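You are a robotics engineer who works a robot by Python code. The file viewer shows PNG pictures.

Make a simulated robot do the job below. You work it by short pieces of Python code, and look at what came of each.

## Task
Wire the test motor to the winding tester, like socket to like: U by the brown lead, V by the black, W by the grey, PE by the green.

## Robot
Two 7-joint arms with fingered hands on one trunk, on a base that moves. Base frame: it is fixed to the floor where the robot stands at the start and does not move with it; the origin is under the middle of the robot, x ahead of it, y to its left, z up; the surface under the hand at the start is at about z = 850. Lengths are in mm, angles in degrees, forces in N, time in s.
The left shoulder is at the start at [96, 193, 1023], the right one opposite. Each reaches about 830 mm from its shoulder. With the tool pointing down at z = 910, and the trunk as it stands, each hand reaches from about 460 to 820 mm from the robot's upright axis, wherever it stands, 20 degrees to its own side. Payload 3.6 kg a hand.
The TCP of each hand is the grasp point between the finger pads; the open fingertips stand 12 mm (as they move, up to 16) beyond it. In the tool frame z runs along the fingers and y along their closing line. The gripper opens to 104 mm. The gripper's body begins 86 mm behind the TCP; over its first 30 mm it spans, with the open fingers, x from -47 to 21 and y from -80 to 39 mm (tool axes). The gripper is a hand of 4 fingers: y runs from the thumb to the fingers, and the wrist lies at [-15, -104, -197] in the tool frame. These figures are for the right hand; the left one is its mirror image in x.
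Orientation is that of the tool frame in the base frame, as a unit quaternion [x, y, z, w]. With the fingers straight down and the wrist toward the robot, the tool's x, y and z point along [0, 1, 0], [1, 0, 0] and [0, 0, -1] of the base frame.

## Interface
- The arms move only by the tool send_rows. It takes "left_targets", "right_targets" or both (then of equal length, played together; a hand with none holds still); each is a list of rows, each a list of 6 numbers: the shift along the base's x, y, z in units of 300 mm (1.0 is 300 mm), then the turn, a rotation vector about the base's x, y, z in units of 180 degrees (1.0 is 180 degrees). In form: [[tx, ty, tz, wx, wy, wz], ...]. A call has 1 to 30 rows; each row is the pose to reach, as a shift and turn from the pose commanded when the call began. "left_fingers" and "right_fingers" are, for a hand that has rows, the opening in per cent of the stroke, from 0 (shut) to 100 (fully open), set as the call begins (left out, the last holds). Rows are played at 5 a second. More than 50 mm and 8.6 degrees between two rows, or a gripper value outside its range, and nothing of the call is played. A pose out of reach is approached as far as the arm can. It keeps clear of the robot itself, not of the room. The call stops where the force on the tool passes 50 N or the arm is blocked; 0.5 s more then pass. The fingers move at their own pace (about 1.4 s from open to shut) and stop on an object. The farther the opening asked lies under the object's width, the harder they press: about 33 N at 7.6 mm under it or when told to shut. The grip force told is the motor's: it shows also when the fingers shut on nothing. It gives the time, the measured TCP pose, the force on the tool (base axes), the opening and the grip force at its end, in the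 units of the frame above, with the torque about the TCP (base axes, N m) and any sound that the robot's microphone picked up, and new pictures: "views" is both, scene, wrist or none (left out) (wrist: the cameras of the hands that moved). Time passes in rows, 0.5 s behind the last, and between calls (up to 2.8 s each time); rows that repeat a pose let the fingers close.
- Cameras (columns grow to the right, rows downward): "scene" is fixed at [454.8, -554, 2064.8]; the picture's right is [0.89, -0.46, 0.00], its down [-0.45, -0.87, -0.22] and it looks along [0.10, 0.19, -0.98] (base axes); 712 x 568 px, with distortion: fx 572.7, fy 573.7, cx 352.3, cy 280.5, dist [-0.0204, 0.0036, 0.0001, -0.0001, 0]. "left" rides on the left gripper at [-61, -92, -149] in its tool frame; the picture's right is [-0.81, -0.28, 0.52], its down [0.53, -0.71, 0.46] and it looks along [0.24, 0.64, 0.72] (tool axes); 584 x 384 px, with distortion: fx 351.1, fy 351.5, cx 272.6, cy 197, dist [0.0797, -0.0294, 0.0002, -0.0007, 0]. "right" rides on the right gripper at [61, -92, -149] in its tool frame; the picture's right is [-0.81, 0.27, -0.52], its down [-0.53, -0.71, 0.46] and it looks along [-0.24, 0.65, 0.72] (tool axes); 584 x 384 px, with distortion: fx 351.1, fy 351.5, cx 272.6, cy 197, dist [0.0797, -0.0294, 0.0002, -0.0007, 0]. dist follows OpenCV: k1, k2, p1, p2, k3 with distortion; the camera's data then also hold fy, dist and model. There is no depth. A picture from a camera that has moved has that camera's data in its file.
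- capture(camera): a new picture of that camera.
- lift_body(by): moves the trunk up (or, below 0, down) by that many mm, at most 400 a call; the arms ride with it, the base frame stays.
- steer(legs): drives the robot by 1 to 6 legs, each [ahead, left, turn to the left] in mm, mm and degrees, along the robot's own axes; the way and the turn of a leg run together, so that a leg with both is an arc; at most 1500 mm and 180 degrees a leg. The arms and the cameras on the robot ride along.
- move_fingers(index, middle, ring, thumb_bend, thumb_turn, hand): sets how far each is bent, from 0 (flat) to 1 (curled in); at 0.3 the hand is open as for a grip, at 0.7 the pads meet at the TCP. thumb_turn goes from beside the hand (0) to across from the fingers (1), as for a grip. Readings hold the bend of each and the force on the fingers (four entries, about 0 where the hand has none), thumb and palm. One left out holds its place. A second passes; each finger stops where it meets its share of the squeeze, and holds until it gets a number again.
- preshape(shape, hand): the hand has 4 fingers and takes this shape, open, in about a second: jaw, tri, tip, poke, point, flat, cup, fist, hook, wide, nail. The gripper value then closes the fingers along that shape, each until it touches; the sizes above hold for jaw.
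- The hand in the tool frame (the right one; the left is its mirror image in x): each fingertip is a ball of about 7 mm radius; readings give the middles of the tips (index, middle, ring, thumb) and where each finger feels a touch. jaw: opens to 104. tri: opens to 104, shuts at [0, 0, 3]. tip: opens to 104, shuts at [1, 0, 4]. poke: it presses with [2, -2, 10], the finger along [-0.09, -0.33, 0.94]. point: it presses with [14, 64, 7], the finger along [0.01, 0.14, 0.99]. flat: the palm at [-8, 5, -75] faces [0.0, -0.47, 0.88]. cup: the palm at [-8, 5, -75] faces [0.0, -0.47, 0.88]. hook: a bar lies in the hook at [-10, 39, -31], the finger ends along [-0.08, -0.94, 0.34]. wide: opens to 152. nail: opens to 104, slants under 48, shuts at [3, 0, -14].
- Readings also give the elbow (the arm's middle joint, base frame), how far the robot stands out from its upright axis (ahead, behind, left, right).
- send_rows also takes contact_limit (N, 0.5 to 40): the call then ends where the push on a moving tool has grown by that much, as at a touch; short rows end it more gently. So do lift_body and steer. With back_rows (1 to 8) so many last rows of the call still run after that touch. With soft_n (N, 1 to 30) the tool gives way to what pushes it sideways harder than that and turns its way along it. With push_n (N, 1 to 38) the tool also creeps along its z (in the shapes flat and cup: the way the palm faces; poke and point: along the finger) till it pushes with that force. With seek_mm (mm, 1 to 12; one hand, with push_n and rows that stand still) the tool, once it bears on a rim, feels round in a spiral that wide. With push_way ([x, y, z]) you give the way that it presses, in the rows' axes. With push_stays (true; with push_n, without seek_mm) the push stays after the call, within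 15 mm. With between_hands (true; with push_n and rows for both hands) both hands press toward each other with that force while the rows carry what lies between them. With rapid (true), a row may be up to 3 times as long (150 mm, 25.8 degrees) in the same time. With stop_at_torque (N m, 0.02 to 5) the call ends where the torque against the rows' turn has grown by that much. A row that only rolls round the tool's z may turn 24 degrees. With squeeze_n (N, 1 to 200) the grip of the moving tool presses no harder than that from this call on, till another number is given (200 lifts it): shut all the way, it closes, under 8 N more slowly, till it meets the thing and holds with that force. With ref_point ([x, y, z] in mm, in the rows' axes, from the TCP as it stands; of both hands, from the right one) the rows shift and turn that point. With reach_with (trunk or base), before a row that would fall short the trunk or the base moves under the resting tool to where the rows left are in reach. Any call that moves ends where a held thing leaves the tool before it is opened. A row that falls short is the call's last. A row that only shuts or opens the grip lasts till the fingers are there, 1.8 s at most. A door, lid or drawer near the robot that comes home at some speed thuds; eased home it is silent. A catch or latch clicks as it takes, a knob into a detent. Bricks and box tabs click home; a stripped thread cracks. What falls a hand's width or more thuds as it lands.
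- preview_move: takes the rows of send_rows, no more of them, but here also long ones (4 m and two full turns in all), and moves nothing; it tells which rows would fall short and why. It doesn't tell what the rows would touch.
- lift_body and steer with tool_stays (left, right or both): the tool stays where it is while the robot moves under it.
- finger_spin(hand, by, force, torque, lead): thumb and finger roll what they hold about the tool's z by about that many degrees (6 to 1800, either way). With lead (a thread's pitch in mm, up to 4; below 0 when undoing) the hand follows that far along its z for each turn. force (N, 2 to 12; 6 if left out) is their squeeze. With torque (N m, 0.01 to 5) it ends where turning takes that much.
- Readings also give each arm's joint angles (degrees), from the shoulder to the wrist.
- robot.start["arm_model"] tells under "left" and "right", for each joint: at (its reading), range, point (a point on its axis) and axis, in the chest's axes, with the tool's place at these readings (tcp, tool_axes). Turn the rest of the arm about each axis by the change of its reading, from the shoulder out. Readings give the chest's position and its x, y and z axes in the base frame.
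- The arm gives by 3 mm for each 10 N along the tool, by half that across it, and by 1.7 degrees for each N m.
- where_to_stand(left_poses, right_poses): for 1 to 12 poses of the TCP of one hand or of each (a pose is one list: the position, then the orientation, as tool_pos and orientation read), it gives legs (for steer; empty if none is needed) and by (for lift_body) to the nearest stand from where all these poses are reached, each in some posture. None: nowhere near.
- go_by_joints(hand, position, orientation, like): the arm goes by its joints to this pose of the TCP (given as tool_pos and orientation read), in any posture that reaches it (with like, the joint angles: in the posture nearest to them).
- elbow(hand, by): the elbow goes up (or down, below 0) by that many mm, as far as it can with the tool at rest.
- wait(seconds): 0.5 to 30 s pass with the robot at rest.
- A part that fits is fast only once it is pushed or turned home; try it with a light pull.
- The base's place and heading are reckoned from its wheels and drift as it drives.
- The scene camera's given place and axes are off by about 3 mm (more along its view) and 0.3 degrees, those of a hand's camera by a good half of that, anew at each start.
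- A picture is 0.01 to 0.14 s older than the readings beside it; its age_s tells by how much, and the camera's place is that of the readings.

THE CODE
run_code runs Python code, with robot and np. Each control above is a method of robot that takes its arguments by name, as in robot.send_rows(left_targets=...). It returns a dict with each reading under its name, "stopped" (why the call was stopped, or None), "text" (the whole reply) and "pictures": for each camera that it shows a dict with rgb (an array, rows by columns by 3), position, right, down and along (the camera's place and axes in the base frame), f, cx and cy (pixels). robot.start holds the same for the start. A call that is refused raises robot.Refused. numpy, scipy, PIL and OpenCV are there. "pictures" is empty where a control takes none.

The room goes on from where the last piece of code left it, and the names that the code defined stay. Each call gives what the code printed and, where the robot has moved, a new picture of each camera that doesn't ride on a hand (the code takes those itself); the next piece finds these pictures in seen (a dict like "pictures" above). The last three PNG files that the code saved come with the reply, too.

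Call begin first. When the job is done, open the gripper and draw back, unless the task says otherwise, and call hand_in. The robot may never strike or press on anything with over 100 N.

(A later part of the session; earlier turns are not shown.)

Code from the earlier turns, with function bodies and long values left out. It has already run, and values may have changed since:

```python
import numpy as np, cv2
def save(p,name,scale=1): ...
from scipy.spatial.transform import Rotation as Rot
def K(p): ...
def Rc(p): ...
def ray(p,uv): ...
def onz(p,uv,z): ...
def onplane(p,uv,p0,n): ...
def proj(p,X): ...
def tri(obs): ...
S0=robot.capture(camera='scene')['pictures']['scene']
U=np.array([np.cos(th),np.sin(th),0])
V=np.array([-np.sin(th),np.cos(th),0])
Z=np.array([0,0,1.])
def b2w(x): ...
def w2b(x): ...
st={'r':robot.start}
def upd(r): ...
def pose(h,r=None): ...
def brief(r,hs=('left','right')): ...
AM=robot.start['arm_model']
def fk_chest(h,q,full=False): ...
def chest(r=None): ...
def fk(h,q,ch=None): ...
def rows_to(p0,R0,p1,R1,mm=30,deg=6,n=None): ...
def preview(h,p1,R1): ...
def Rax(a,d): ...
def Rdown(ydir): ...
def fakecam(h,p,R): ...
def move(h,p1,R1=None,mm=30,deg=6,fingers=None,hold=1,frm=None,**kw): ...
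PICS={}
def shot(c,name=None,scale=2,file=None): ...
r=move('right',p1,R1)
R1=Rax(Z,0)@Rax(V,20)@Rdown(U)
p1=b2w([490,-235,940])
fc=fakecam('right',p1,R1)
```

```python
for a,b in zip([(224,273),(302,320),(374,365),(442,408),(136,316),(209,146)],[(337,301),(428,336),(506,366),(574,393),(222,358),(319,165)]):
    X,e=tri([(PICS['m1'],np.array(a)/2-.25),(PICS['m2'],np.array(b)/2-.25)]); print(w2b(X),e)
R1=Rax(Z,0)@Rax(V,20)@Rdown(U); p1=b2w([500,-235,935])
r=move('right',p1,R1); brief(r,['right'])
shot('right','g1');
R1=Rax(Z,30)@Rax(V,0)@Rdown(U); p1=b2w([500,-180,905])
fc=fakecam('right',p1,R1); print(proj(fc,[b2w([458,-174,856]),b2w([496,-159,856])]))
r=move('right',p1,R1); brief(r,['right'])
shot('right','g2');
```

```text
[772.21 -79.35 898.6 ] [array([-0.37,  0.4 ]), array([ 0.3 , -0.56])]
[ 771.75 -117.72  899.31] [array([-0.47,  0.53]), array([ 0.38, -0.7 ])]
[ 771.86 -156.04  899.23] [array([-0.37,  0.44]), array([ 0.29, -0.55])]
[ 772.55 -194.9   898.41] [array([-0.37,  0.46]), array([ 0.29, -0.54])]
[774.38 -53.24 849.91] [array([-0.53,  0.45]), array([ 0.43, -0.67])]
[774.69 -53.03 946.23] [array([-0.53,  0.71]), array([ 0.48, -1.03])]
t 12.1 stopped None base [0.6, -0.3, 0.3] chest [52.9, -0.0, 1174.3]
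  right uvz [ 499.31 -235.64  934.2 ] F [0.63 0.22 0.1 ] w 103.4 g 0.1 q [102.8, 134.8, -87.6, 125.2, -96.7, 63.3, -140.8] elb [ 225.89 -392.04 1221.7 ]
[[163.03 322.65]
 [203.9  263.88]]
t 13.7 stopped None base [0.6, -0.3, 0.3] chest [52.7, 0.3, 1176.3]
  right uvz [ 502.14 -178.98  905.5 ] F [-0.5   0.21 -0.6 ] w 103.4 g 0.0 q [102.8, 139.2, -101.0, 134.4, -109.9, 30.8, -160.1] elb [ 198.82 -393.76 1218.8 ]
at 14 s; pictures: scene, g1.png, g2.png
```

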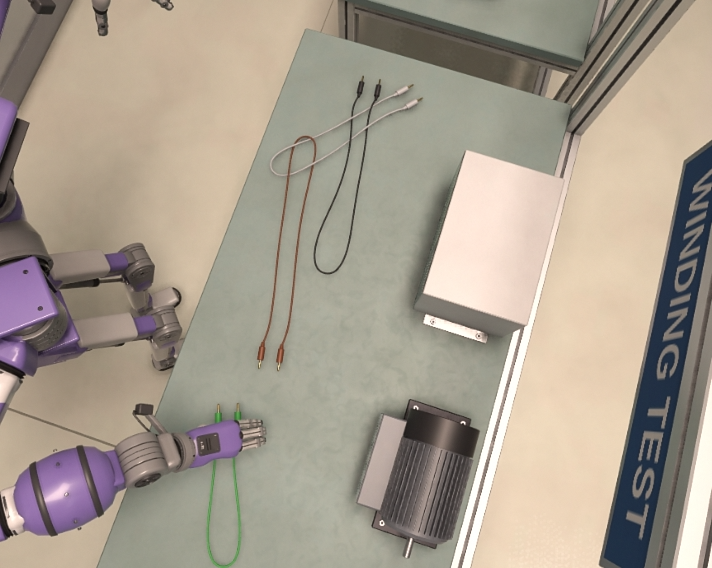

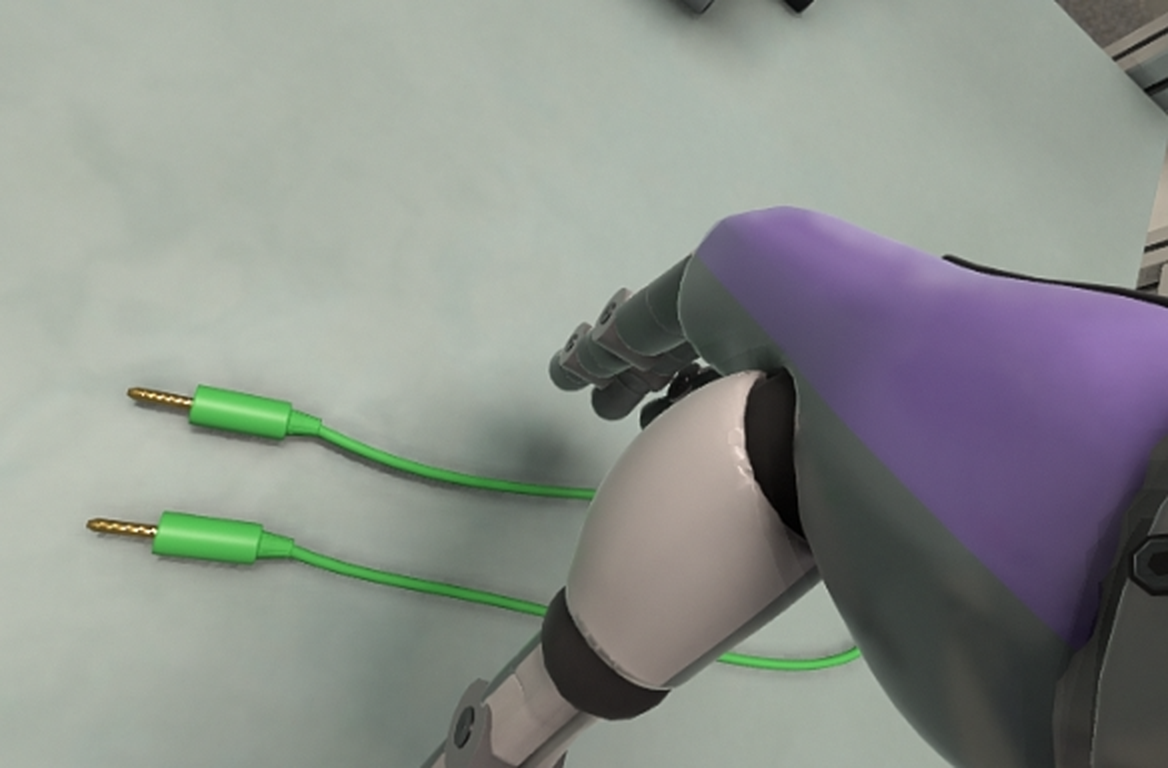

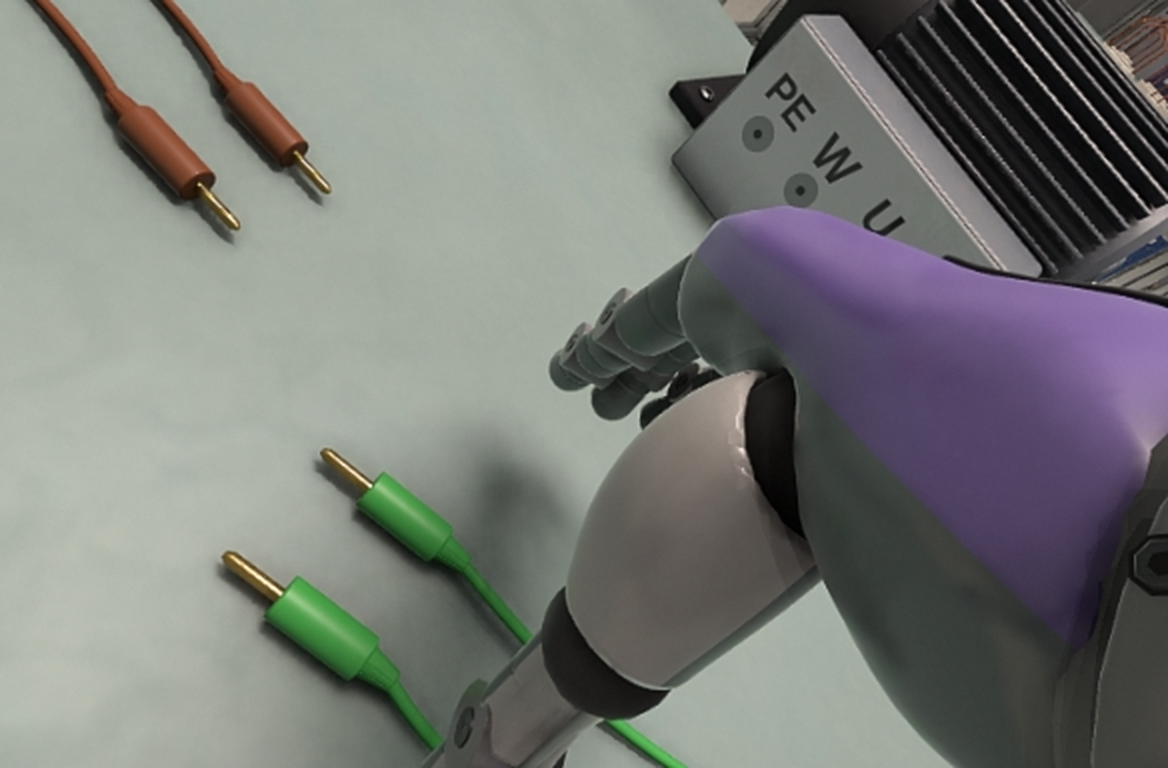

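```python
def h2(a): return np.array(a,float)/2-.25
for nm,a,b in zip(['tip2','front2','back2','relief2','tip1','front1','back1'],[(127,394),(194,404),(288,420),(320,427),(86,525),(158,532),(259,544)],[(321,450),(372,489),(443,543),(467,568),(223,553),(284,598),(365,661)]):
    X,e=tri([(PICS['g1'],h2(a)),(PICS['g2'],h2(b))]); print(nm,w2b(X),e, w2b(onz(PICS['g1'],h2(a),856)),w2b(onz(PICS['g2'],h2(b),856)))
print(np.linalg.norm(onz(PICS['g1'],h2((207,516)),856)-onz(PICS['g1'],h2((202,559)),856)))
def plen(pts): 
    P=np.array([w2b(onz(S0,h2(p),852)) for p in pts]); return np.linalg.norm(np.diff(P,axis=0),axis=1).sum()
print('green',plen([(436,860),(430,900),(425,970),(416,1040),(417,1100),(430,1128),(447,1133),(468,1125),(479,1090),(478,1020),(470,940),(468,890),(475,858)]))
print('brown',plen([(526,684),(540,650),(556,500),(570,400),(582,300),(594,277),(610,272),(627,280),(631,305),(610,400),(595,520),(582,630),(566,688)]))
print('black',plen([(718,197),(707,220),(698,300),(675,390),(640,460),(629,510),(637,538),(655,547),(680,535),(698,490),(715,370),(738,230),(753,200)]))
print('grey',plen([(790,190),(740,215),(640,270),(560,303),(542,330),(555,350),(585,350),(680,293),(760,235),(808,216)]))
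```

```text
tip2 [ 485.44 -123.65  857.21] [array([-1.26, -0.57]), array([0.66, 1.03])] [ 485.6  -124.15  856.  ] [ 486.03 -122.61  856.  ]
front2 [ 492.54 -140.9   857.15] [array([-0.36, -0.19]), array([0.2 , 0.33])] [ 492.68 -140.98  856.  ] [ 493.15 -140.49  856.  ]
back2 [ 502.8  -166.74  857.41] [array([-0.65, -0.4 ]), array([0.4 , 0.67])] [ 503.   -167.18  856.  ] [ 503.64 -166.23  856.  ]
relief2 [ 506.47 -176.97  855.25] [array([-0.09, -0.06]), array([0.06, 0.1 ])] [ 506.33 -177.03  856.  ] [ 506.03 -176.87  856.  ]
tip1 [ 448.08 -137.39  857.07] [array([-1.02, -0.41]), array([0.58, 0.92])] [ 448.05 -137.8   856.  ] [ 448.39 -136.64  856.  ]
front1 [ 454.9  -155.04  857.38] [array([0.07, 0.03]), array([-0.04, -0.07])] [ 454.85 -154.89  856.  ] [ 455.36 -154.97  856.  ]
back1 [ 464.82 -181.27  855.75] [array([-0.4 , -0.25]), array([0.26, 0.5 ])] [ 464.79 -181.56  856.  ] [ 464.74 -180.96  856.  ]
13.01697791322712
green 556.6625853284132
brown 988.5168146553045
black 892.2169610531706
grey 709.3913874468186
at 14 s; pictures: none, as the robot has not moved
```

```python
p,R=pose('right'); r=move('right',p+[0,0,90],R)
def grip(h,val,n=3,**kw):
    return upd(robot.send_rows(**{h+'_targets':[[0.]*6]*n,h+'_fingers':val},**kw))
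for sh in ('tri','tip','nail','jaw'):
    r=upd(robot.preshape(shape=sh,hand='right')); print(sh,r['right_width'],r['right_bend'],r['right_fingertips'])
    for v in (30,13):
        r=grip('right',v,6); print('  ',v,r['right_width'],r['right_bend'],r['right_fingertips'])
    shot('right',file='sh_'+sh)
```

```text
tri 102.1 [0.31, 0.3, 0.93, 0.3, 0.97] [[8.0, 58.8, 2.6], [-8.5, 58.6, 4.6], [-24.7, -8.0, -51.9], [-0.2, -60.1, 2.9]]
   30 31.5 [0.58, 0.58, 0.95, 0.58, 1.0] [[8.3, 22.1, 2.8], [-8.8, 23.2, 4.0], [-24.3, -6.4, -55.0], [0.0, -23.5, 3.2]]
   13 12.4 [0.65, 0.64, 0.95, 0.65, 1.0] [[8.5, 14.4, 3.8], [-9.1, 14.1, 4.2], [-24.3, -6.4, -55.0], [-0.3, -14.9, 2.8]]
tip 96.8 [0.31, 0.92, 0.95, 0.34, 0.97] [[0.7, 56.6, 3.2], [-9.2, -3.5, -45.0], [-24.3, -6.4, -55.0], [0.0, -57.8, 2.1]]
   30 31.4 [0.58, 0.93, 0.95, 0.58, 1.0] [[-0.4, 21.7, 4.1], [-8.4, -4.3, -47.4], [-24.3, -6.4, -55.0], [0.4, -23.3, 3.6]]
   13 11.0 [0.65, 0.93, 0.95, 0.66, 1.0] [[1.7, 13.3, 4.2], [-8.4, -4.3, -47.4], [-24.3, -6.4, -55.0], [-1.1, -15.3, 2.7]]
nail 99.2 [0.31, 0.93, 0.95, 0.33, 0.97] [[0.2, 58.5, 2.0], [-8.4, -4.3, -47.4], [-24.3, -6.4, -55.0], [-0.3, -59.0, 2.6]]
   30 31.5 [0.7, 0.93, 0.95, 0.5, 1.0] [[2.2, 22.6, -14.7], [-8.4, -4.3, -47.4], [-24.3, -6.4, -55.0], [2.0, -23.7, -14.8]]
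   13 13.4 [0.73, 0.93, 0.95, 0.5, 1.0] [[2.5, 13.7, -14.2], [-8.4, -4.3, -47.4], [-24.3, -6.4, -55.0], [2.9, -13.8, -14.8]]
jaw 94.7 [0.32, 0.35, 0.34, 0.35, 0.98] [[4.3, 56.8, 4.3], [-9.9, 52.7, 4.3], [-26.6, 53.6, 1.8], [2.0, -58.1, 2.1]]
   30 30.4 [0.59, 0.58, 0.58, 0.58, 1.0] [[6.7, 21.8, 4.7], [-10.9, 22.0, 4.0], [-27.6, 23.3, 0.5], [0.2, -24.2, 3.1]]
   13 13.9 [0.65, 0.65, 0.65, 0.65, 1.0] [[5.2, 13.8, 4.0], [-10.8, 14.1, 3.7], [-27.6, 14.5, -0.1], [0.3, -15.5, 3.1]]
at 37 s; pictures: scene, sh_tip.png, sh_nail.png, sh_jaw.png
```

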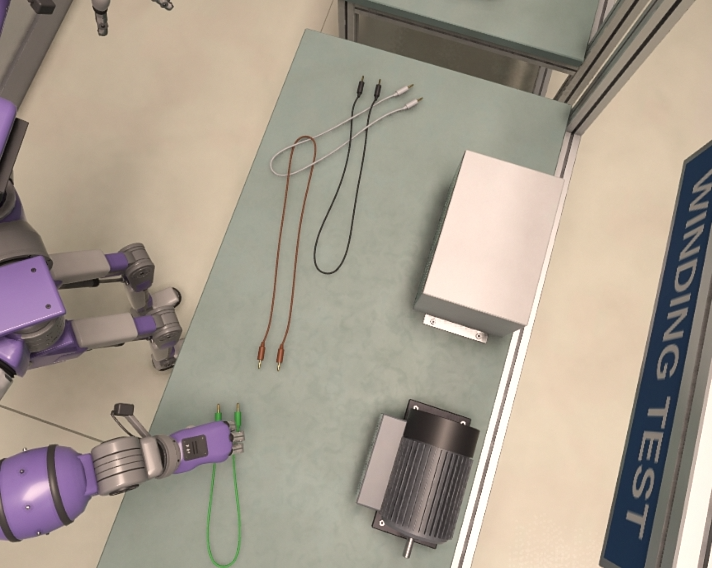

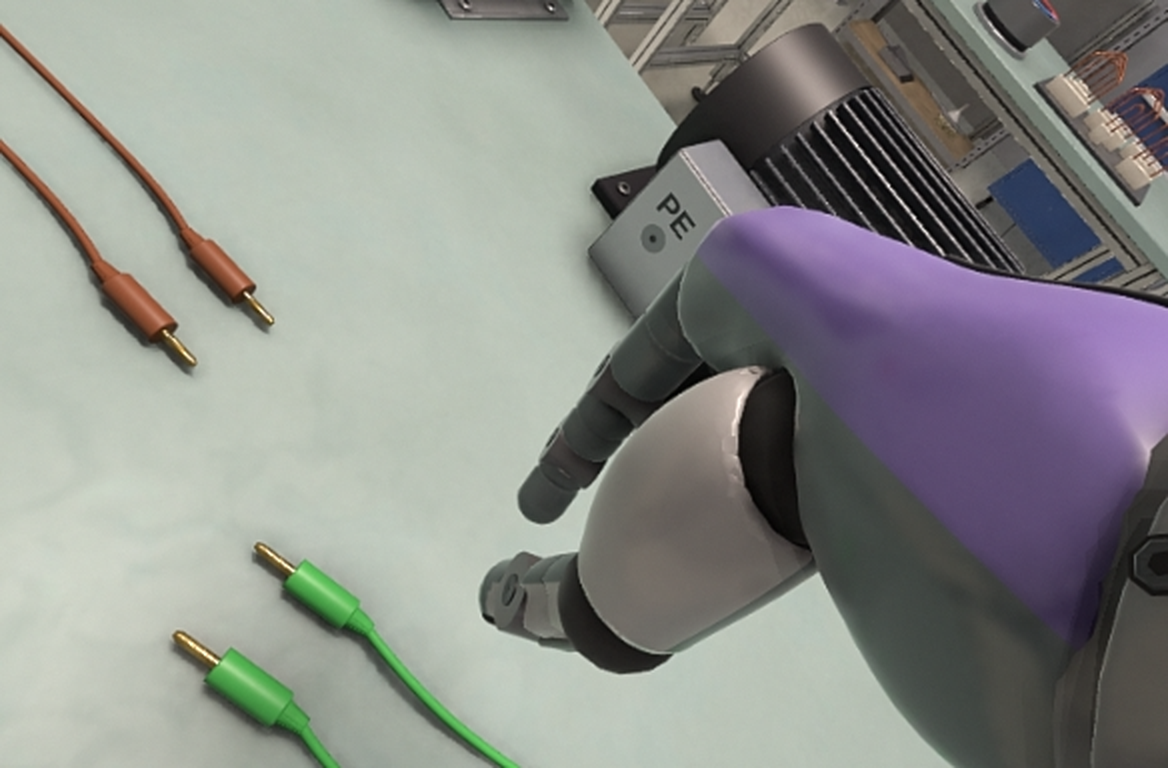

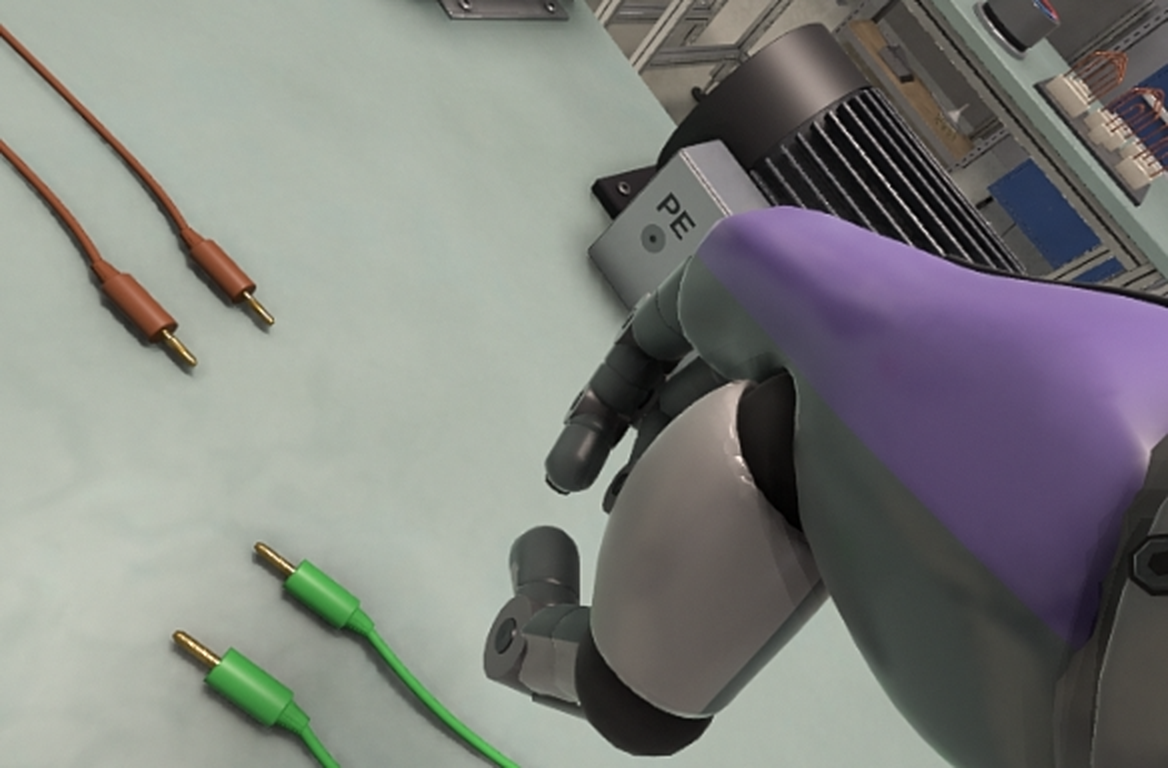

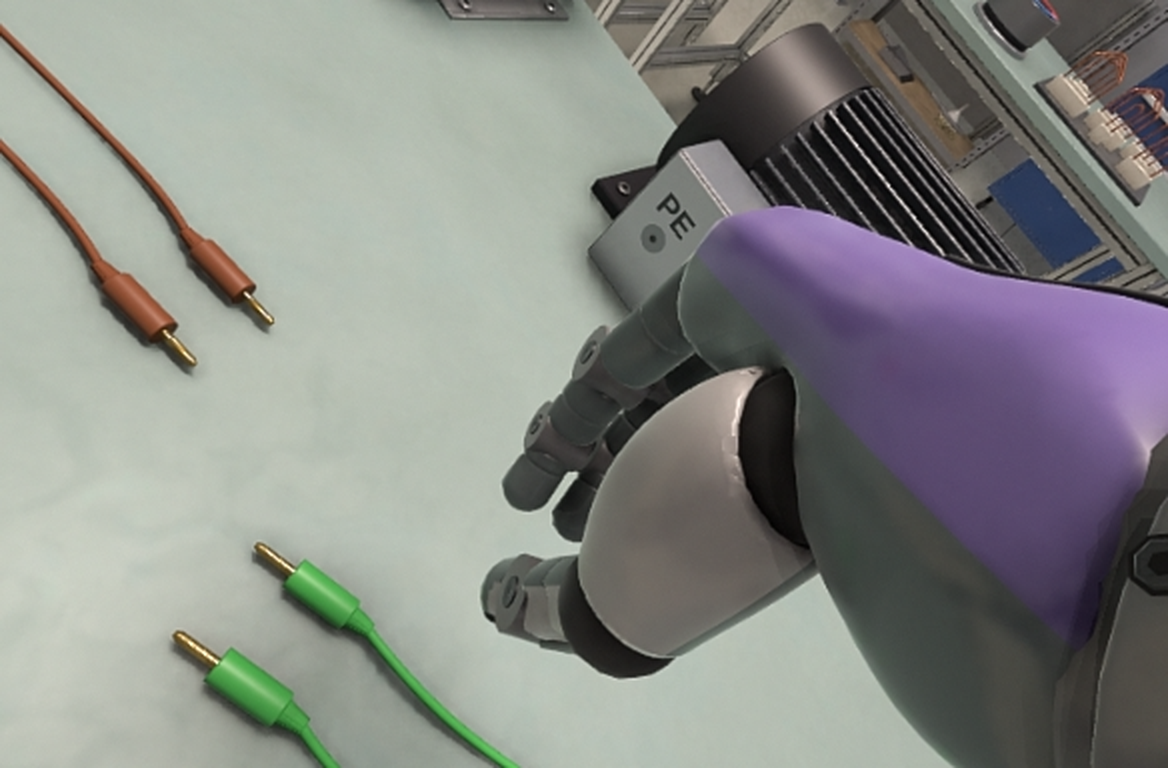

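```python
import time
def chest_at(bu,bv,hd,lift=150):
    # base pose in bench coords (hd relative to +u), lift relative to the start
    f=lift/150; x=80.2-27.6*f; z=1034.2+142.5*f; pit=36.76-8.52*f
    Rb=Rax(Z,hd-45.5); return b2w([bu,bv,0])+Rb@np.array([x,0,z]), Rb@Rax([0,1,0],pit)
def rodr(a,t):
    Kx=np.array([[0,-a[2],a[1]],[a[2],0,-a[0]],[-a[1],a[0],0]]); return np.eye(3)+np.sin(t)*Kx+(1-np.cos(t))*Kx@Kx
AX={h:np.array([np.array(a)/np.linalg.norm(a) for a in AM[h]['axis']]) for h in AM}
def fkJ(h,q):
    m=AM[h]; R=np.eye(3); t=np.zeros(3); P=[];A=[]
    for i in range(7):
        a=AX[h][i]; p=np.array(m['point'][i]); P.append(R@p+t);A.append(R@a)
        Ri=rodr(a,np.radians(q[i]-m['at'][i])); t=R@(p-Ri@p)+t; R=R@Ri
    pos=R@np.array(m['tcp'])+t; Rt=R@np.array(m['tool_axes']).T;P=np.array(P);A=np.array(A)
    return pos,Rt,P,np.vstack([np.cross(A,pos-P).T,200*A.T])
def ik(h,p,R,ch,q0,it=60):
    c,C=ch; pc=C.T@(p-c); Rc_=C.T@R; rg=np.array(AM[h]['range']); q=np.array(q0,float)
    for k in range(it):
        pos,Rt,P,J=fkJ(h,q)
        e=np.r_[pc-pos,200*Rot.from_matrix(Rc_@Rt.T).as_rotvec()]
        Ji=J.T@np.linalg.inv(J@J.T+100*np.eye(6))
        g=np.exp(-(q-rg[:,0])/15)-np.exp(-(rg[:,1]-q)/15)
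        dq=np.degrees(Ji@e)+(np.eye(7)-Ji@J)@g*(15 if k<it-8 else 0)
        dq*=min(1,20/np.abs(dq).max()); q=np.clip(q+dq,rg[:,0],rg[:,1])
    pos,Rt,P,J=fkJ(h,q); e=np.r_[pc-pos,200*Rot.from_matrix(Rc_@Rt.T).as_rotvec()]
    return q,np.linalg.norm(e),np.minimum(q-rg[:,0],rg[:,1]-q).min(),C@P[3]+c
def Rgrip(h,ang,tilt=8,roll=0):
    # pin direction at ang (deg, from +u toward +v); pin on the index side
    d=Rax(Z,ang)@U; s=1 if h=='right' else -1
    x=s*d; z=-Z; y=np.cross(z,x); R=np.array([x,y,z]).T
    side=np.cross(Z,d)
    return Rax(side,-tilt)@Rax(d,s*roll)@R
qr=[102,90,-80,110,-130,80,-80]
for (bu,bv,hd) in [(0,0,45),(60,100,45),(80,200,20),(100,250,0),(100,350,0)]:
  for lift in (150,250):
    ch=chest_at(bu,bv,hd,lift); print('stand',bu,bv,hd,lift)
    for nm,pp,ang in [('grn2',(498,-154,860),112),('mPE',(755,-79,902),0),('mV',(755,-195,902),0),('tPE',(752,247,902),0)]:
        q,e,mg,el=ik('right',b2w(pp),Rgrip('right',ang),ch,qr); print('   ',nm,q.round(),round(e),round(mg),w2b(el).round())
```

```text
stand 0 0 45 150
    grn2 [  96.  130. -108.  132. -135.   20. -124.] 0 12 [ 247. -388. 1228.]
    mPE [ 120.   62. -108.   62. -112.   98.  -41.] 0 17 [ 493. -150. 1162.]
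    mV [ 110.   77.  -94.   67. -121.   95.  -50.] 0 20 [ 465. -229. 1151.]
    tPE [ 113.    6.  -88.    2. -127.   99.  -49.] 72 0 [ 409.  131. 1140.]
stand 0 0 45 250
    grn2 [ 121.  125. -139.  121. -147.   24. -126.] 0 8 [ 248. -400. 1219.]
    mPE [  97.   51. -101.   44. -113.   87.  -43.] 0 28 [ 480. -111. 1201.]
    mV [  92.   66.  -96.   52. -117.   82.  -48.] 0 33 [ 467. -193. 1209.]
    tPE [  99.    7.  -87.    4. -128.   91.  -43.] 99 2 [ 395.  111. 1193.]
stand 60 100 45 150
    grn2 [  77.  140. -116.  127. -123.   -9. -143.] 0 7 [ 276. -267. 1304.]
    mPE [ 103.   85.  -87.   88. -121.  102.  -39.] 0 13 [ 503. -165. 1154.]
    mV [  80.   97.  -71.   84. -118.   88.  -49.] 0 27 [ 464. -211. 1183.]
    tPE [ 120.   28. -117.   44.  -95.  102.  -29.] 0 13 [ 537.  130. 1165.]
stand 60 100 45 250
    grn2 [ 102.  135. -136.  117. -136.    3. -141.] 0 11 [ 255. -311. 1280.]
    mPE [  91.   76.  -95.   76. -119.   88.  -34.] 0 27 [ 511. -138. 1223.]
    mV [  80.   87.  -88.   73. -119.   77.  -43.] 0 38 [ 481. -189. 1238.]
    tPE [  98.   19.  -98.   22. -112.   96.  -36.] 12 19 [ 493.  157. 1183.]
stand 80 200 20 150
    grn2 [  40.  123.  -76.  117. -126.  -18. -134.] 0 24 [ 286. -225. 1312.]
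    mPE [ 120.   58. -107.   77. -118.   94.  -46.] 0 21 [ 476. -126. 1166.]
    mV [ 113.   68.  -96.   71. -125.   88.  -61.] 0 27 [ 440. -171. 1151.]
    tPE [ 118.    4. -112.   35. -101.  101.  -38.] 0 14 [ 504.  156. 1152.]
stand 80 200 20 250
    grn2 [  54.  104.  -92.  106. -128.   -9. -140.] 0 32 [ 277. -263. 1305.]
    mPE [ 101.   49. -104.   62. -121.   84.  -45.] 0 31 [ 475.  -93. 1210.]
    mV [  96.   58.  -98.   55. -123.   75.  -58.] 0 40 [ 449. -137. 1206.]
    tPE [  99.    1.  -99.   24. -119.   94.  -40.] 22 21 [ 470.  165. 1184.]
stand 100 250 0 150
    grn2 [ 132.  100. -123.  108.  -77.   39. -172.] 105 0 [ 146. -254. 1145.]
    mPE [ 119.   31. -107.   60. -117.   89.  -54.] 0 26 [ 452.  -80. 1162.]
    mV [ 116.   39. -102.   51. -121.   81.  -69.] 0 34 [ 430. -118. 1150.]
    tPE [ 111.  -23. -103.    3. -116.   95.  -57.] 53 0 [ 443.  205. 1127.]
stand 100 250 0 250
    grn2 [   7.   72.   -6.   95.  -85.   38. -172.] 128 0 [ 154. -239. 1163.]
    mPE [ 100.   21. -104.   39. -121.   78.  -59.] 0 37 [ 445.  -29. 1193.]
    mV [  97.   20.  -99.   12. -119.   65.  -81.] 0 10 [ 443.  -21. 1177.]
    tPE [  96.  -23.  -98.    2. -126.   87.  -53.] 62 0 [ 416.  206. 1181.]
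stand 100 350 0 150
    grn2 [ 147.   96. -136.   82.  -56.   50. -172.] 204 0 [ 168. -155. 1142.]
    mPE [ 116.   39. -102.   53. -121.   83.  -67.] 0 32 [ 432.  -15. 1151.]
    mV [ 112.   34.  -96.   21. -119.   69.  -91.] 0 19 [ 442.    6. 1134.]
    tPE [ 119.    0. -111.   44. -106.   97.  -43.] 0 18 [ 482.  184. 1159.]
stand 100 350 0 250
    grn2 [  21.   61.    4.   67.  -84.   62. -172.] 216 0 [ 179. -116. 1114.]
    mPE [  98.   24. -100.   23. -120.   68.  -74.] 0 21 [ 439.   59. 1183.]
    mV [  99.   36. -112.   27. -110.   57.  -78.] 37 25 [ 412.   -3. 1191.]
    tPE [  96.  -18. -104.    2. -119.   82.  -59.] 10 0 [ 427.  278. 1174.]
at 37 s; pictures: none, as the robot has not moved
```

```python
R1=Rax(V,-8)@Rdown(Rax(Z,-15)@U); p1=b2w([190,430,900])
fc=fakecam('left',p1,R1); print(w2b(fc['position'])); print(proj(fc,[b2w([332,0,800]),b2w([332,300,500]),b2w([200,100,500]),b2w([332,-400,400])]))
preview('left',p1,R1)
```

```text
[  65.63  394.89 1032.99]
[[ 623.41 -122.42]
 [ 454.42  255.25]
 [ 686.01  206.17]
 [ 802.47  -28.06]]
every row is in reach
left fingertips at the last pose, as now bent (base frame): [[464.0, 114.0, 905.0], [479.0, 121.0, 905.0], [494.0, 129.0, 909.0], [412.0, 218.0, 890.0]]
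at 37 s; pictures: scene
```

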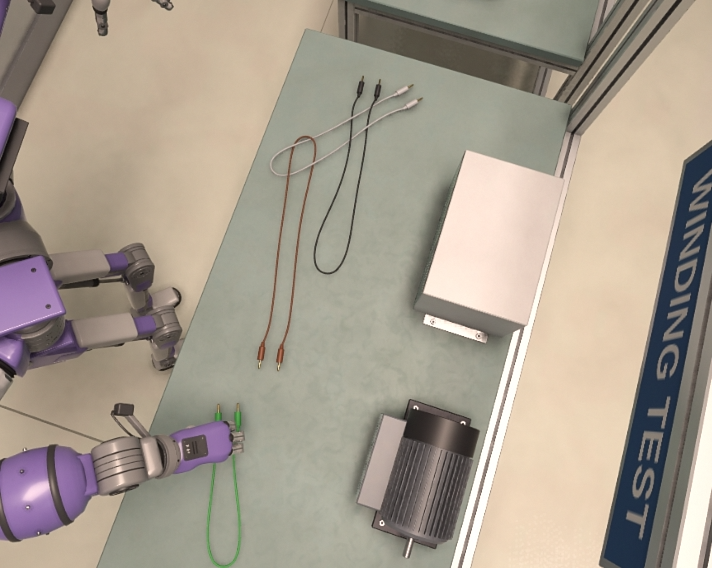

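```python
R1=Rax(Z,-35)@Rax(V,10)@Rdown(U); p1=b2w([140,400,900])
fc=fakecam('left',p1,R1); print(w2b(fc['position'])); print(proj(fc,[b2w([332,0,800]),b2w([332,300,500]),b2w([200,100,500]),b2w([332,-400,400])]))
x=preview('left',p1,R1)
if 'every row' in x['text']:
    r=move('left',p1,R1); brief(r); shot('left','under')
```

```text
[  51.99  387.16 1062.71]
[[ 349.39 -117.98]
 [ 321.69  203.76]
 [ 447.    121.49]
 [ 487.49  -75.75]]
every row is in reach
left fingertips at the last pose, as now bent (base frame): [[388.0, 125.0, 887.0], [405.0, 127.0, 886.0], [422.0, 128.0, 890.0], [375.0, 239.0, 908.0]]
t 40.6 stopped None base [0.6, -0.3, 0.3] chest [53.5, -0.1, 1176.7]
  left uvz [138.56 400.95 899.6 ] F [ 0.72 -0.98 -0.1 ] w 103.8 g 0.1 q [82.6, 66.8, -59.8, 125.7, 89.3, -71.0, -27.5] elb [-195.38  470.17 1093.  ]
  right uvz [ 501.36 -178.63  992.8 ] F [-0.71 -0.01  0.8 ] w 13.9 g 0.0 q [95.5, 145.7, -80.4, 135.6, -84.8, 37.3, -171.1] elb [ 173.32 -381.19 1261.4 ]
at 41 s; pictures: scene, under.png
```

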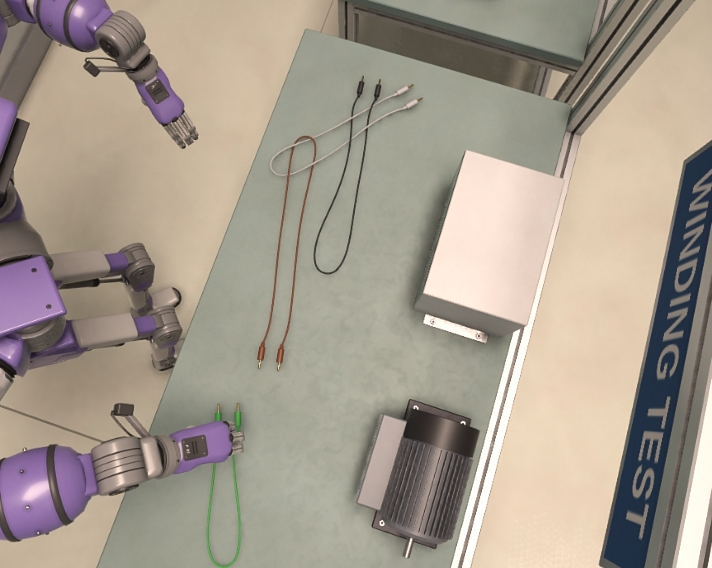

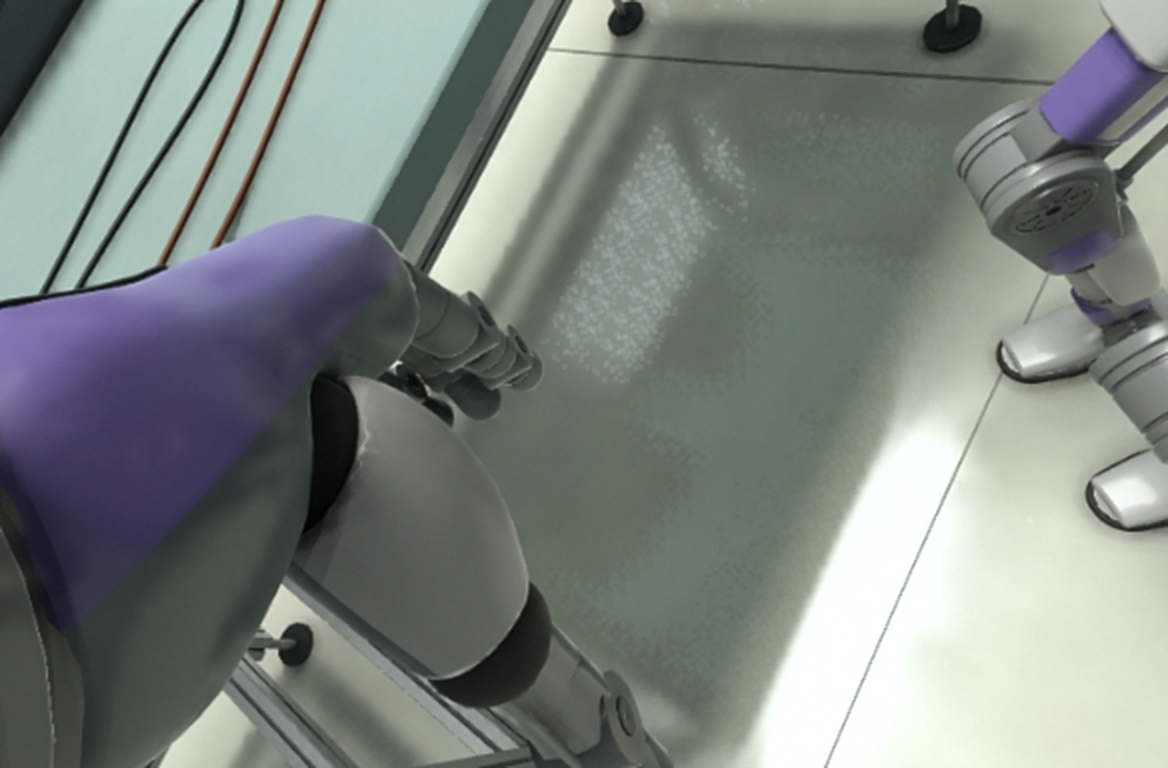

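```python
print([w2b(onz(PICS['under'],h2(a),0)) for a in [(1000,355),(1090,495),(950,35),(625,22),(295,645)]])
gb=PICS.get('g2')
for nm,a,b in [('brnA tip',(239,228),None),('brnA back',(132,115),None),('brnB tip',(329,192),None),('brnB back',(237,92),None)]:
    print(nm,w2b(onz(gb,h2(a),857)))
ql=[102,90,-80,110,130,-80,80]
def best(h,pp,ang,ch):
    out=[]
    rng=np.random.default_rng(0)
    seeds=[qr if h=='right' else ql]+[[100,50,-100,70,-110*(1 if h=='right' else -1),90*(1 if h=='right' else -1),j] for j in (-100,0,100)]
    for s in seeds:
        q,e,mg,el=ik(h,b2w(pp),Rgrip(h,ang),ch,s); out.append((round(e),-round(mg),list(q.round()),list(w2b(el).round())))
    out.sort(); e,m,q,el=out[0]; return f"e{e} m{-m} q{np.array(q)} el{np.array(el)}"
for (bu,bv,hd,lift) in [(120,100,0,180),(120,250,0,180),(120,400,0,180),(120,600,0,180)]:
    ch=chest_at(bu,bv,hd,lift); print('stand',bu,bv,hd,lift)
    for nm,pp,ang in [('brn',(536,-10,860),-100),('grn',(460,-170,860),112),('blk',(530,640,860),103),('gry',(620,650,860),48),('mPE',(755,-79,902),0),('mV',(755,-195,902),0),('tPE',(752,247,902),0),('tU',(752,397,902),0)]:
        for h in ('right','left'):
            s=best(h,pp,ang,ch)
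            if s.startswith('e0'): print('   ',nm,h,s)
```

```text
[array([141.27, -22.77,   0.  ]), array([ -1.81, 119.1 ,   0.  ]), array([ 389.91, -510.29,    0.  ]), array([1012.7 , -512.93,    0.  ]), array([1017.68,  903.22,    0.  ])]
brnA tip [503.36 -43.9  857.  ]
brnA back [493.81   2.86 857.  ]
brnB tip [542.4  -36.14 857.  ]
brnB back [533.11  10.15 857.  ]
stand 120 100 0 180
    brn right e0 m24 q[ 111.   24. -109.   81.  -61.   91.   64.] el[ 478. -197. 1160.]
    brn left e0 m31 q[ 92.  14. -95. 113.  27. -84.  95.] el[ 467.  338. 1067.]
    grn right e0 m10 q[  72.   96.  -82.  134. -133.   26. -140.] el[ 186. -406. 1201.]
    gry left e0 m21 q[ 106.   51. -103.   51.   69.  -94.  145.] el[ 398.  517. 1150.]
    mPE right e0 m22 q[ 116.   14. -112.   59. -109.   93.  -39.] el[ 494. -142. 1185.]
    mV right e0 m26 q[ 116.   29. -111.   65. -115.   89.  -47.] el[ 470. -221. 1185.]
    tPE left e0 m19 q[ 114.   10. -108.   57.   68.  -96.  141.] el[ 496.  321. 1175.]
    tU left e0 m24 q[ 113.   31. -105.   66.   61.  -91.  132.] el[ 466.  428. 1173.]
stand 120 250 0 180
    brn right e0 m20 q[ 114.   43. -113.   84.  -66.   95.   49.] el[ 430. -136. 1175.]
    brn left e0 m9 q[ 90. -14. -92.  82.  27. -82.  92.] el[ 448.  339. 1062.]
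    grn right e0 m33 q[ 68. 104. -81. 111. -49.  21. 132.] el[ 155. -252. 1237.]
    blk left e0 m14 q[ 113.   55. -112.   75.  108. -101. -146.] el[ 384.  683. 1172.]
    gry left e0 m2 q[ 110.   46. -108.   73.   77. -102.  170.] el[ 420.  647. 1162.]
    mPE right e0 m28 q[ 115.   33. -109.   65. -118.   87.  -50.] el[ 461.  -90. 1181.]
    mV right e0 m36 q[ 112.   42. -104.   56. -121.   79.  -64.] el[ 436. -129. 1171.]
    tU left e0 m19 q[ 114.   10. -108.   57.   68.  -96.  141.] el[ 496.  471. 1175.]
stand 120 400 0 180
    brn right e0 m15 q[ 115.   54. -116.   72.  -72.  100.   27.] el[ 388.  -30. 1177.]
    grn right e0 m50 q[ 76.  97. -87.  74. -25.  47. 102.] el[ 178. -106. 1205.]
    blk right e0 m11 q[ 105.  -12. -106.   89. -141.   73.  -76.] el[ 477.  298. 1128.]
    blk left e0 m20 q[ 112.   43. -109.   86.  114.  -95. -125.] el[ 430.  785. 1165.]
    gry left e0 m0 q[ 117.   28. -118.   77.   94. -100. -172.] el[ 472.  716. 1183.]
    mPE right e0 m39 q[ 111.   43. -103.   51. -121.   76.  -70.] el[ 432.   17. 1167.]
    tPE right e0 m21 q[ 116.   11. -113.   58. -108.   94.  -38.] el[ 497.  177. 1184.]
stand 120 600 0 180
    blk right e0 m13 q[ 105.   25. -109.  124. -151.   73.  -77.] el[ 471.  298. 1131.]
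    blk left e0 m24 q[ 107.   16. -103.   76.  118.  -91. -107.] el[ 488.  851. 1141.]
    gry right e0 m25 q[ 115.    2. -114.   93. -124.   89.  -36.] el[ 497.  426. 1173.]
    gry left e0 m8 q[ 112.   -2. -115.   54.  103. -105. -164.] el[ 494.  753. 1159.]
    tPE right e0 m29 q[ 115.   36. -109.   65. -118.   86.  -52.] el[ 454.  247. 1181.]
    tU right e0 m23 q[ 117.   18. -113.   63. -110.   92.  -40.] el[ 490.  337. 1188.]
at 41 s; pictures: none, as the robot has not moved
```

```python
r=move('left',np.array([400,230,1120.]),Rdown([1,0,0]))
r=move('right',np.array([420,-260,1120.]),Rdown([1,0,0]),fingers=40)
r=upd(robot.lift_body(by=30))
brief(r)
r=upd(robot.steer(legs=[[0,0,-45.8]])); brief(r); print(r['stands out'])
```

```text
t 47.8 stopped None base [0.6, -0.3, 0.3] chest [45.4, -1.0, 1206.9]
  left uvz [ 117.94  446.45 1149.5 ] F [-0.43  1.13  0.8 ] w 103.8 g 0.1 q [96.5, 62.4, -30.5, 136.0, 77.9, -110.4, 59.1] elb [-172.91  480.19 1170.1 ]
  right uvz [ 479.47  117.68 1151.7 ] F [-0.21 -0.21 -0.1 ] w 41.7 g 0.0 q [24.4, 118.6, 21.1, 130.5, -85.0, 60.3, -126.1] elb [ 395.56 -258.61 1355.9 ]
t 50.2 stopped None base [-2.3, -1.2, -46.0] chest [30.9, -32.8, 1206.2]
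  left uvz [ 404.35  225.14 1150.2 ] F [-0.64  0.35  0.3 ] w 103.8 g 0.0 q [96.7, 62.3, -30.7, 136.0, 78.0, -110.5, 59.1] elb [ 225.09  460.33 1169.6 ]
  right uvz [ 416.34 -265.15 1151.3 ] F [-0.    0.14  0.5 ] w 41.7 g 0.0 q [24.5, 118.6, 21.1, 130.4, -84.9, 60.3, -126.2] elb [  89.58 -459.85 1358.8 ]
[484.0, 260.0, 538.0, 540.0]
at 50 s; pictures: scene
```

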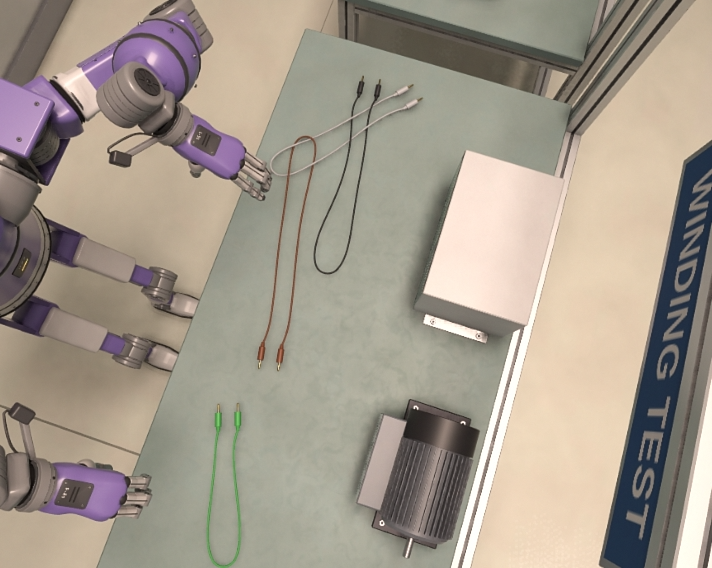

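```python
r=upd(robot.steer(legs=[[125,103,0.5]])); brief(r); print(r['stands out'])
def base_b():
    x,y,hh=st['r']['robot x, y, heading']; b=w2b([x,y,0]); return np.array([b[0],b[1],hh+45.5])
print(base_b())
```

```text
t 52.1 stopped None base [161.2, -15.7, -45.6] chest [193.2, -49.9, 1207.1]
  left uvz [ 526.18  332.14 1150.1 ] F [ 0.48  1.21 -0.8 ] w 103.8 g 0.0 q [96.7, 62.4, -30.6, 136.0, 77.9, -110.4, 59.1] elb [ 346.02  564.84 1170.5 ]
  right uvz [ 544.66 -157.11 1150.6 ] F [ 0.92 -0.63 -0.5 ] w 41.7 g 0.1 q [24.4, 118.7, 21.1, 130.4, -84.9, 60.4, -126.2] elb [ 217.09 -356.62 1356.8 ]
[484.0, 260.0, 538.0, 539.0]
[124.18 103.97  -0.1 ]
at 52 s; pictures: scene
```

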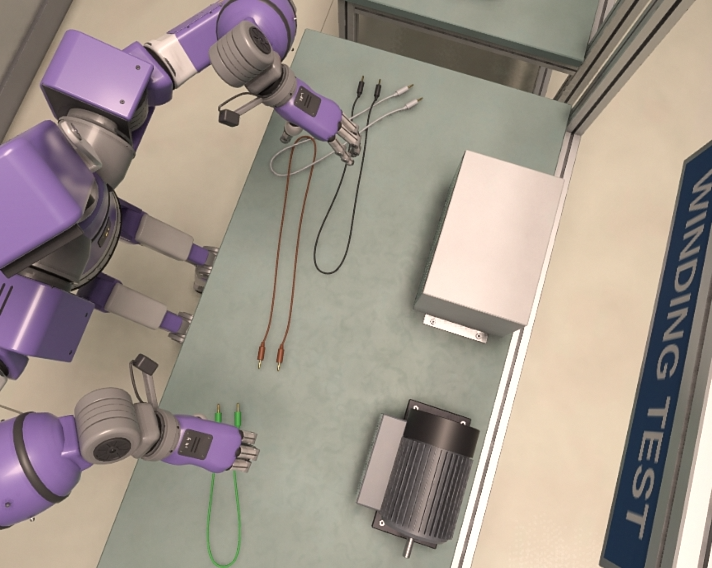

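```python
from scipy.ndimage import map_coordinates
from scipy.optimize import minimize
from scipy.special import erf
OBST=[((332,1100),(-600,790),(0,850)),((766,980),(160,475),(0,1005)),((770,830),(-225,-50),(0,948)),((815,965),(-300,10),(0,1005))]
def handpts(h,op=40):
    s=1 if h=='right' else -1; g=op/2+7
    P=[([8,g,4],7),([-9,g,4],7),([0,-g,3],7),([11,g+18,-35],9),([-9,g+18,-35],9),([14,35,-75],11),([-30,35,-75],15),([0,-g-15,-35],11),([0,-45,-80],24),([-12,-10,-100],34),([-12,-50,-140],40),([-15,-104,-197],55),([61,-92,-149],25)]
    return [(np.array([s*a[0],a[1],a[2]],float),b) for a,b in P]
def clear(h,p,R,op=40):
    m=1e9;w=None
    for i,(a,rad) in enumerate(handpts(h,op)):
        x=w2b(p+R@a)
        for j,ob in enumerate(OBST):
            d=np.linalg.norm([max(ob[k][0]-x[k],0,x[k]-ob[k][1]) for k in range(3)])-rad
            if d<m: m=d;w=(i,j)
    return round(m,1),w
def lookpose(h,X,R,px,dist):
    fc=fakecam(h,np.zeros(3),R); d=ray(fc,px); return X-d*dist-fc['position']
def Rview(h,yaw,pitch,roll=0):
    s=1 if h=='right' else -1
    return Rax(Z,yaw)@Rax(V,-pitch)@Rax(U,roll*s)@Rdown(U)
def shot2(h,name,show=False):
    r=upd(robot.wait(seconds=0.5))
    p=robot.capture(camera=h)['pictures'][h]; p['hand']=h; p['tcp']=pose(h); PICS[name]=p
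    if show: save(p,name+'.png',2)
    return p
r=upd(robot.preshape(shape='tri',hand='left')); r=grip('left',25,5)
r=upd(robot.preshape(shape='tri',hand='right')); r=grip('right',25,5)
TC=b2w([768,322,901])
views=[(-10,20,0,(400,130),300),(20,15,0,(390,120),270),(-35,20,0,(420,200),280),(0,35,0,(420,220),290),(45,0,0,(400,120),260),(0,10,-25,(400,100),300)]
for yaw,pit,rol,px,ds in views:
    R=Rview('left',yaw,pit,rol); p=lookpose('left',TC,R,px,ds); print(w2b(p),clear('left',p,R),proj(fakecam('left',p,R),[b2w([768,v,901]) for v in (397,247)]).ravel())
```

```text
[668.53 442.75 942.91] (np.float64(57.1), (4, 1)) [323.16 189.2  484.    65.49]
[644.74 379.08 927.97] (np.float64(61.1), (2, 0)) [300.11 158.7  517.32  64.91]
[755.48 432.59 975.03] (np.float64(-7.0), (0, 1)) [363.79 282.42 469.23 129.44]
[673.99 398.13 969.3 ] (np.float64(60.6), (0, 1)) [334.55 267.81 521.87 163.99]
[643.71 338.54 946.49] (np.float64(73.7), (3, 1)) [307.57 121.47 543.45 116.93]
[640.22 396.59 987.58] (np.float64(78.8), (3, 1)) [339.28 170.24 484.91   2.09]
at 59 s; pictures: scene
```

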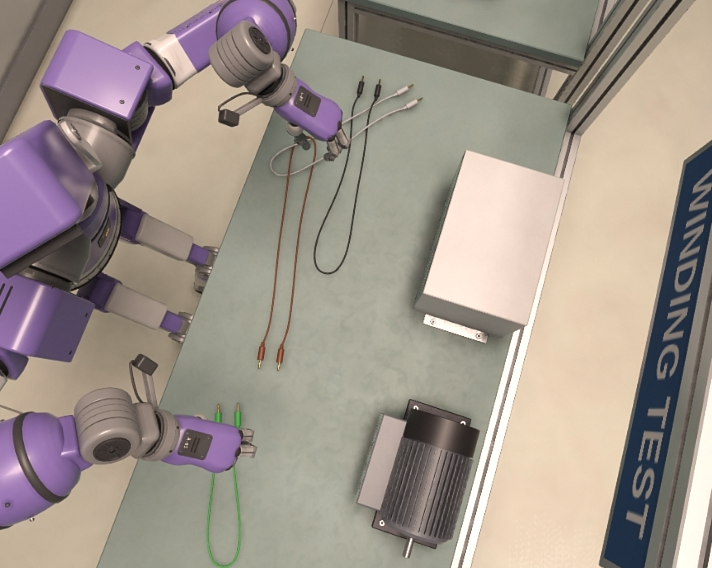

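```python
def pathclear(h,p1,R1,op=40):
    p0,R0=pose(h); rv=Rot.from_matrix(R1@R0.T).as_rotvec()
    return min(clear(h,p0+(p1-p0)*t,Rot.from_rotvec(rv*t).as_matrix()@R0,op)[0] for t in np.linspace(0.1,1,10))
def reach(h,p1,R1):
    p0,R0=pose(h); rows=rows_to(p0,R0,p1,R1,45,8)
    if len(rows)>30: rows=rows_to(p0,R0,p1,R1,n=30)
    t=robot.preview_move(**{h+'_targets':[[float(x) for x in a] for a in rows]})['text']
    return 'every row is in reach' in t,t
def go(h,p1,R1=None,minc=20,**kw):
    if R1 is None: R1=pose(h)[1]
    c=pathclear(h,p1,R1); ok,t=reach(h,p1,R1)
    if c<minc or not ok:
        print('NOT MOVED',h,w2b(p1),'clear',c,'' if ok else t); return None
    return move(h,p1,R1,**kw)
views=[(-10,20,0,(400,130),300),(-30,25,0,(420,200),350),(0,35,0,(420,220),290),(0,10,-25,(410,150),300),(20,15,0,(390,120),270),(45,0,0,(400,120),260)]
for i,(yaw,pit,rol,px,ds) in enumerate(views):
    R=Rview('left',yaw,pit,rol); p=lookpose('left',TC,R,px,ds)
    if go('left',p,R): shot2('left',f'Lt{i}',show=i in (2,5)); print(i,st['r']['left_joint angles'])
```

```text
0 [55.4, 79.4, -42.9, 111.6, 43.3, -30.2, 40.2]
1 [65.7, 78.0, -40.8, 93.3, 111.8, -33.8, -35.9]
2 [40.2, 70.6, -30.2, 123.6, 1.5, -43.7, 72.3]
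3 [74.8, 50.2, -44.8, 122.5, 20.6, -98.6, 37.2]
4 [52.0, 55.2, -35.4, 125.2, 13.7, -83.7, 66.7]
5 [71.7, 39.9, -44.1, 113.9, 23.3, -115.1, 82.3]
at 73 s; pictures: scene, Lt2.png, Lt5.png
```

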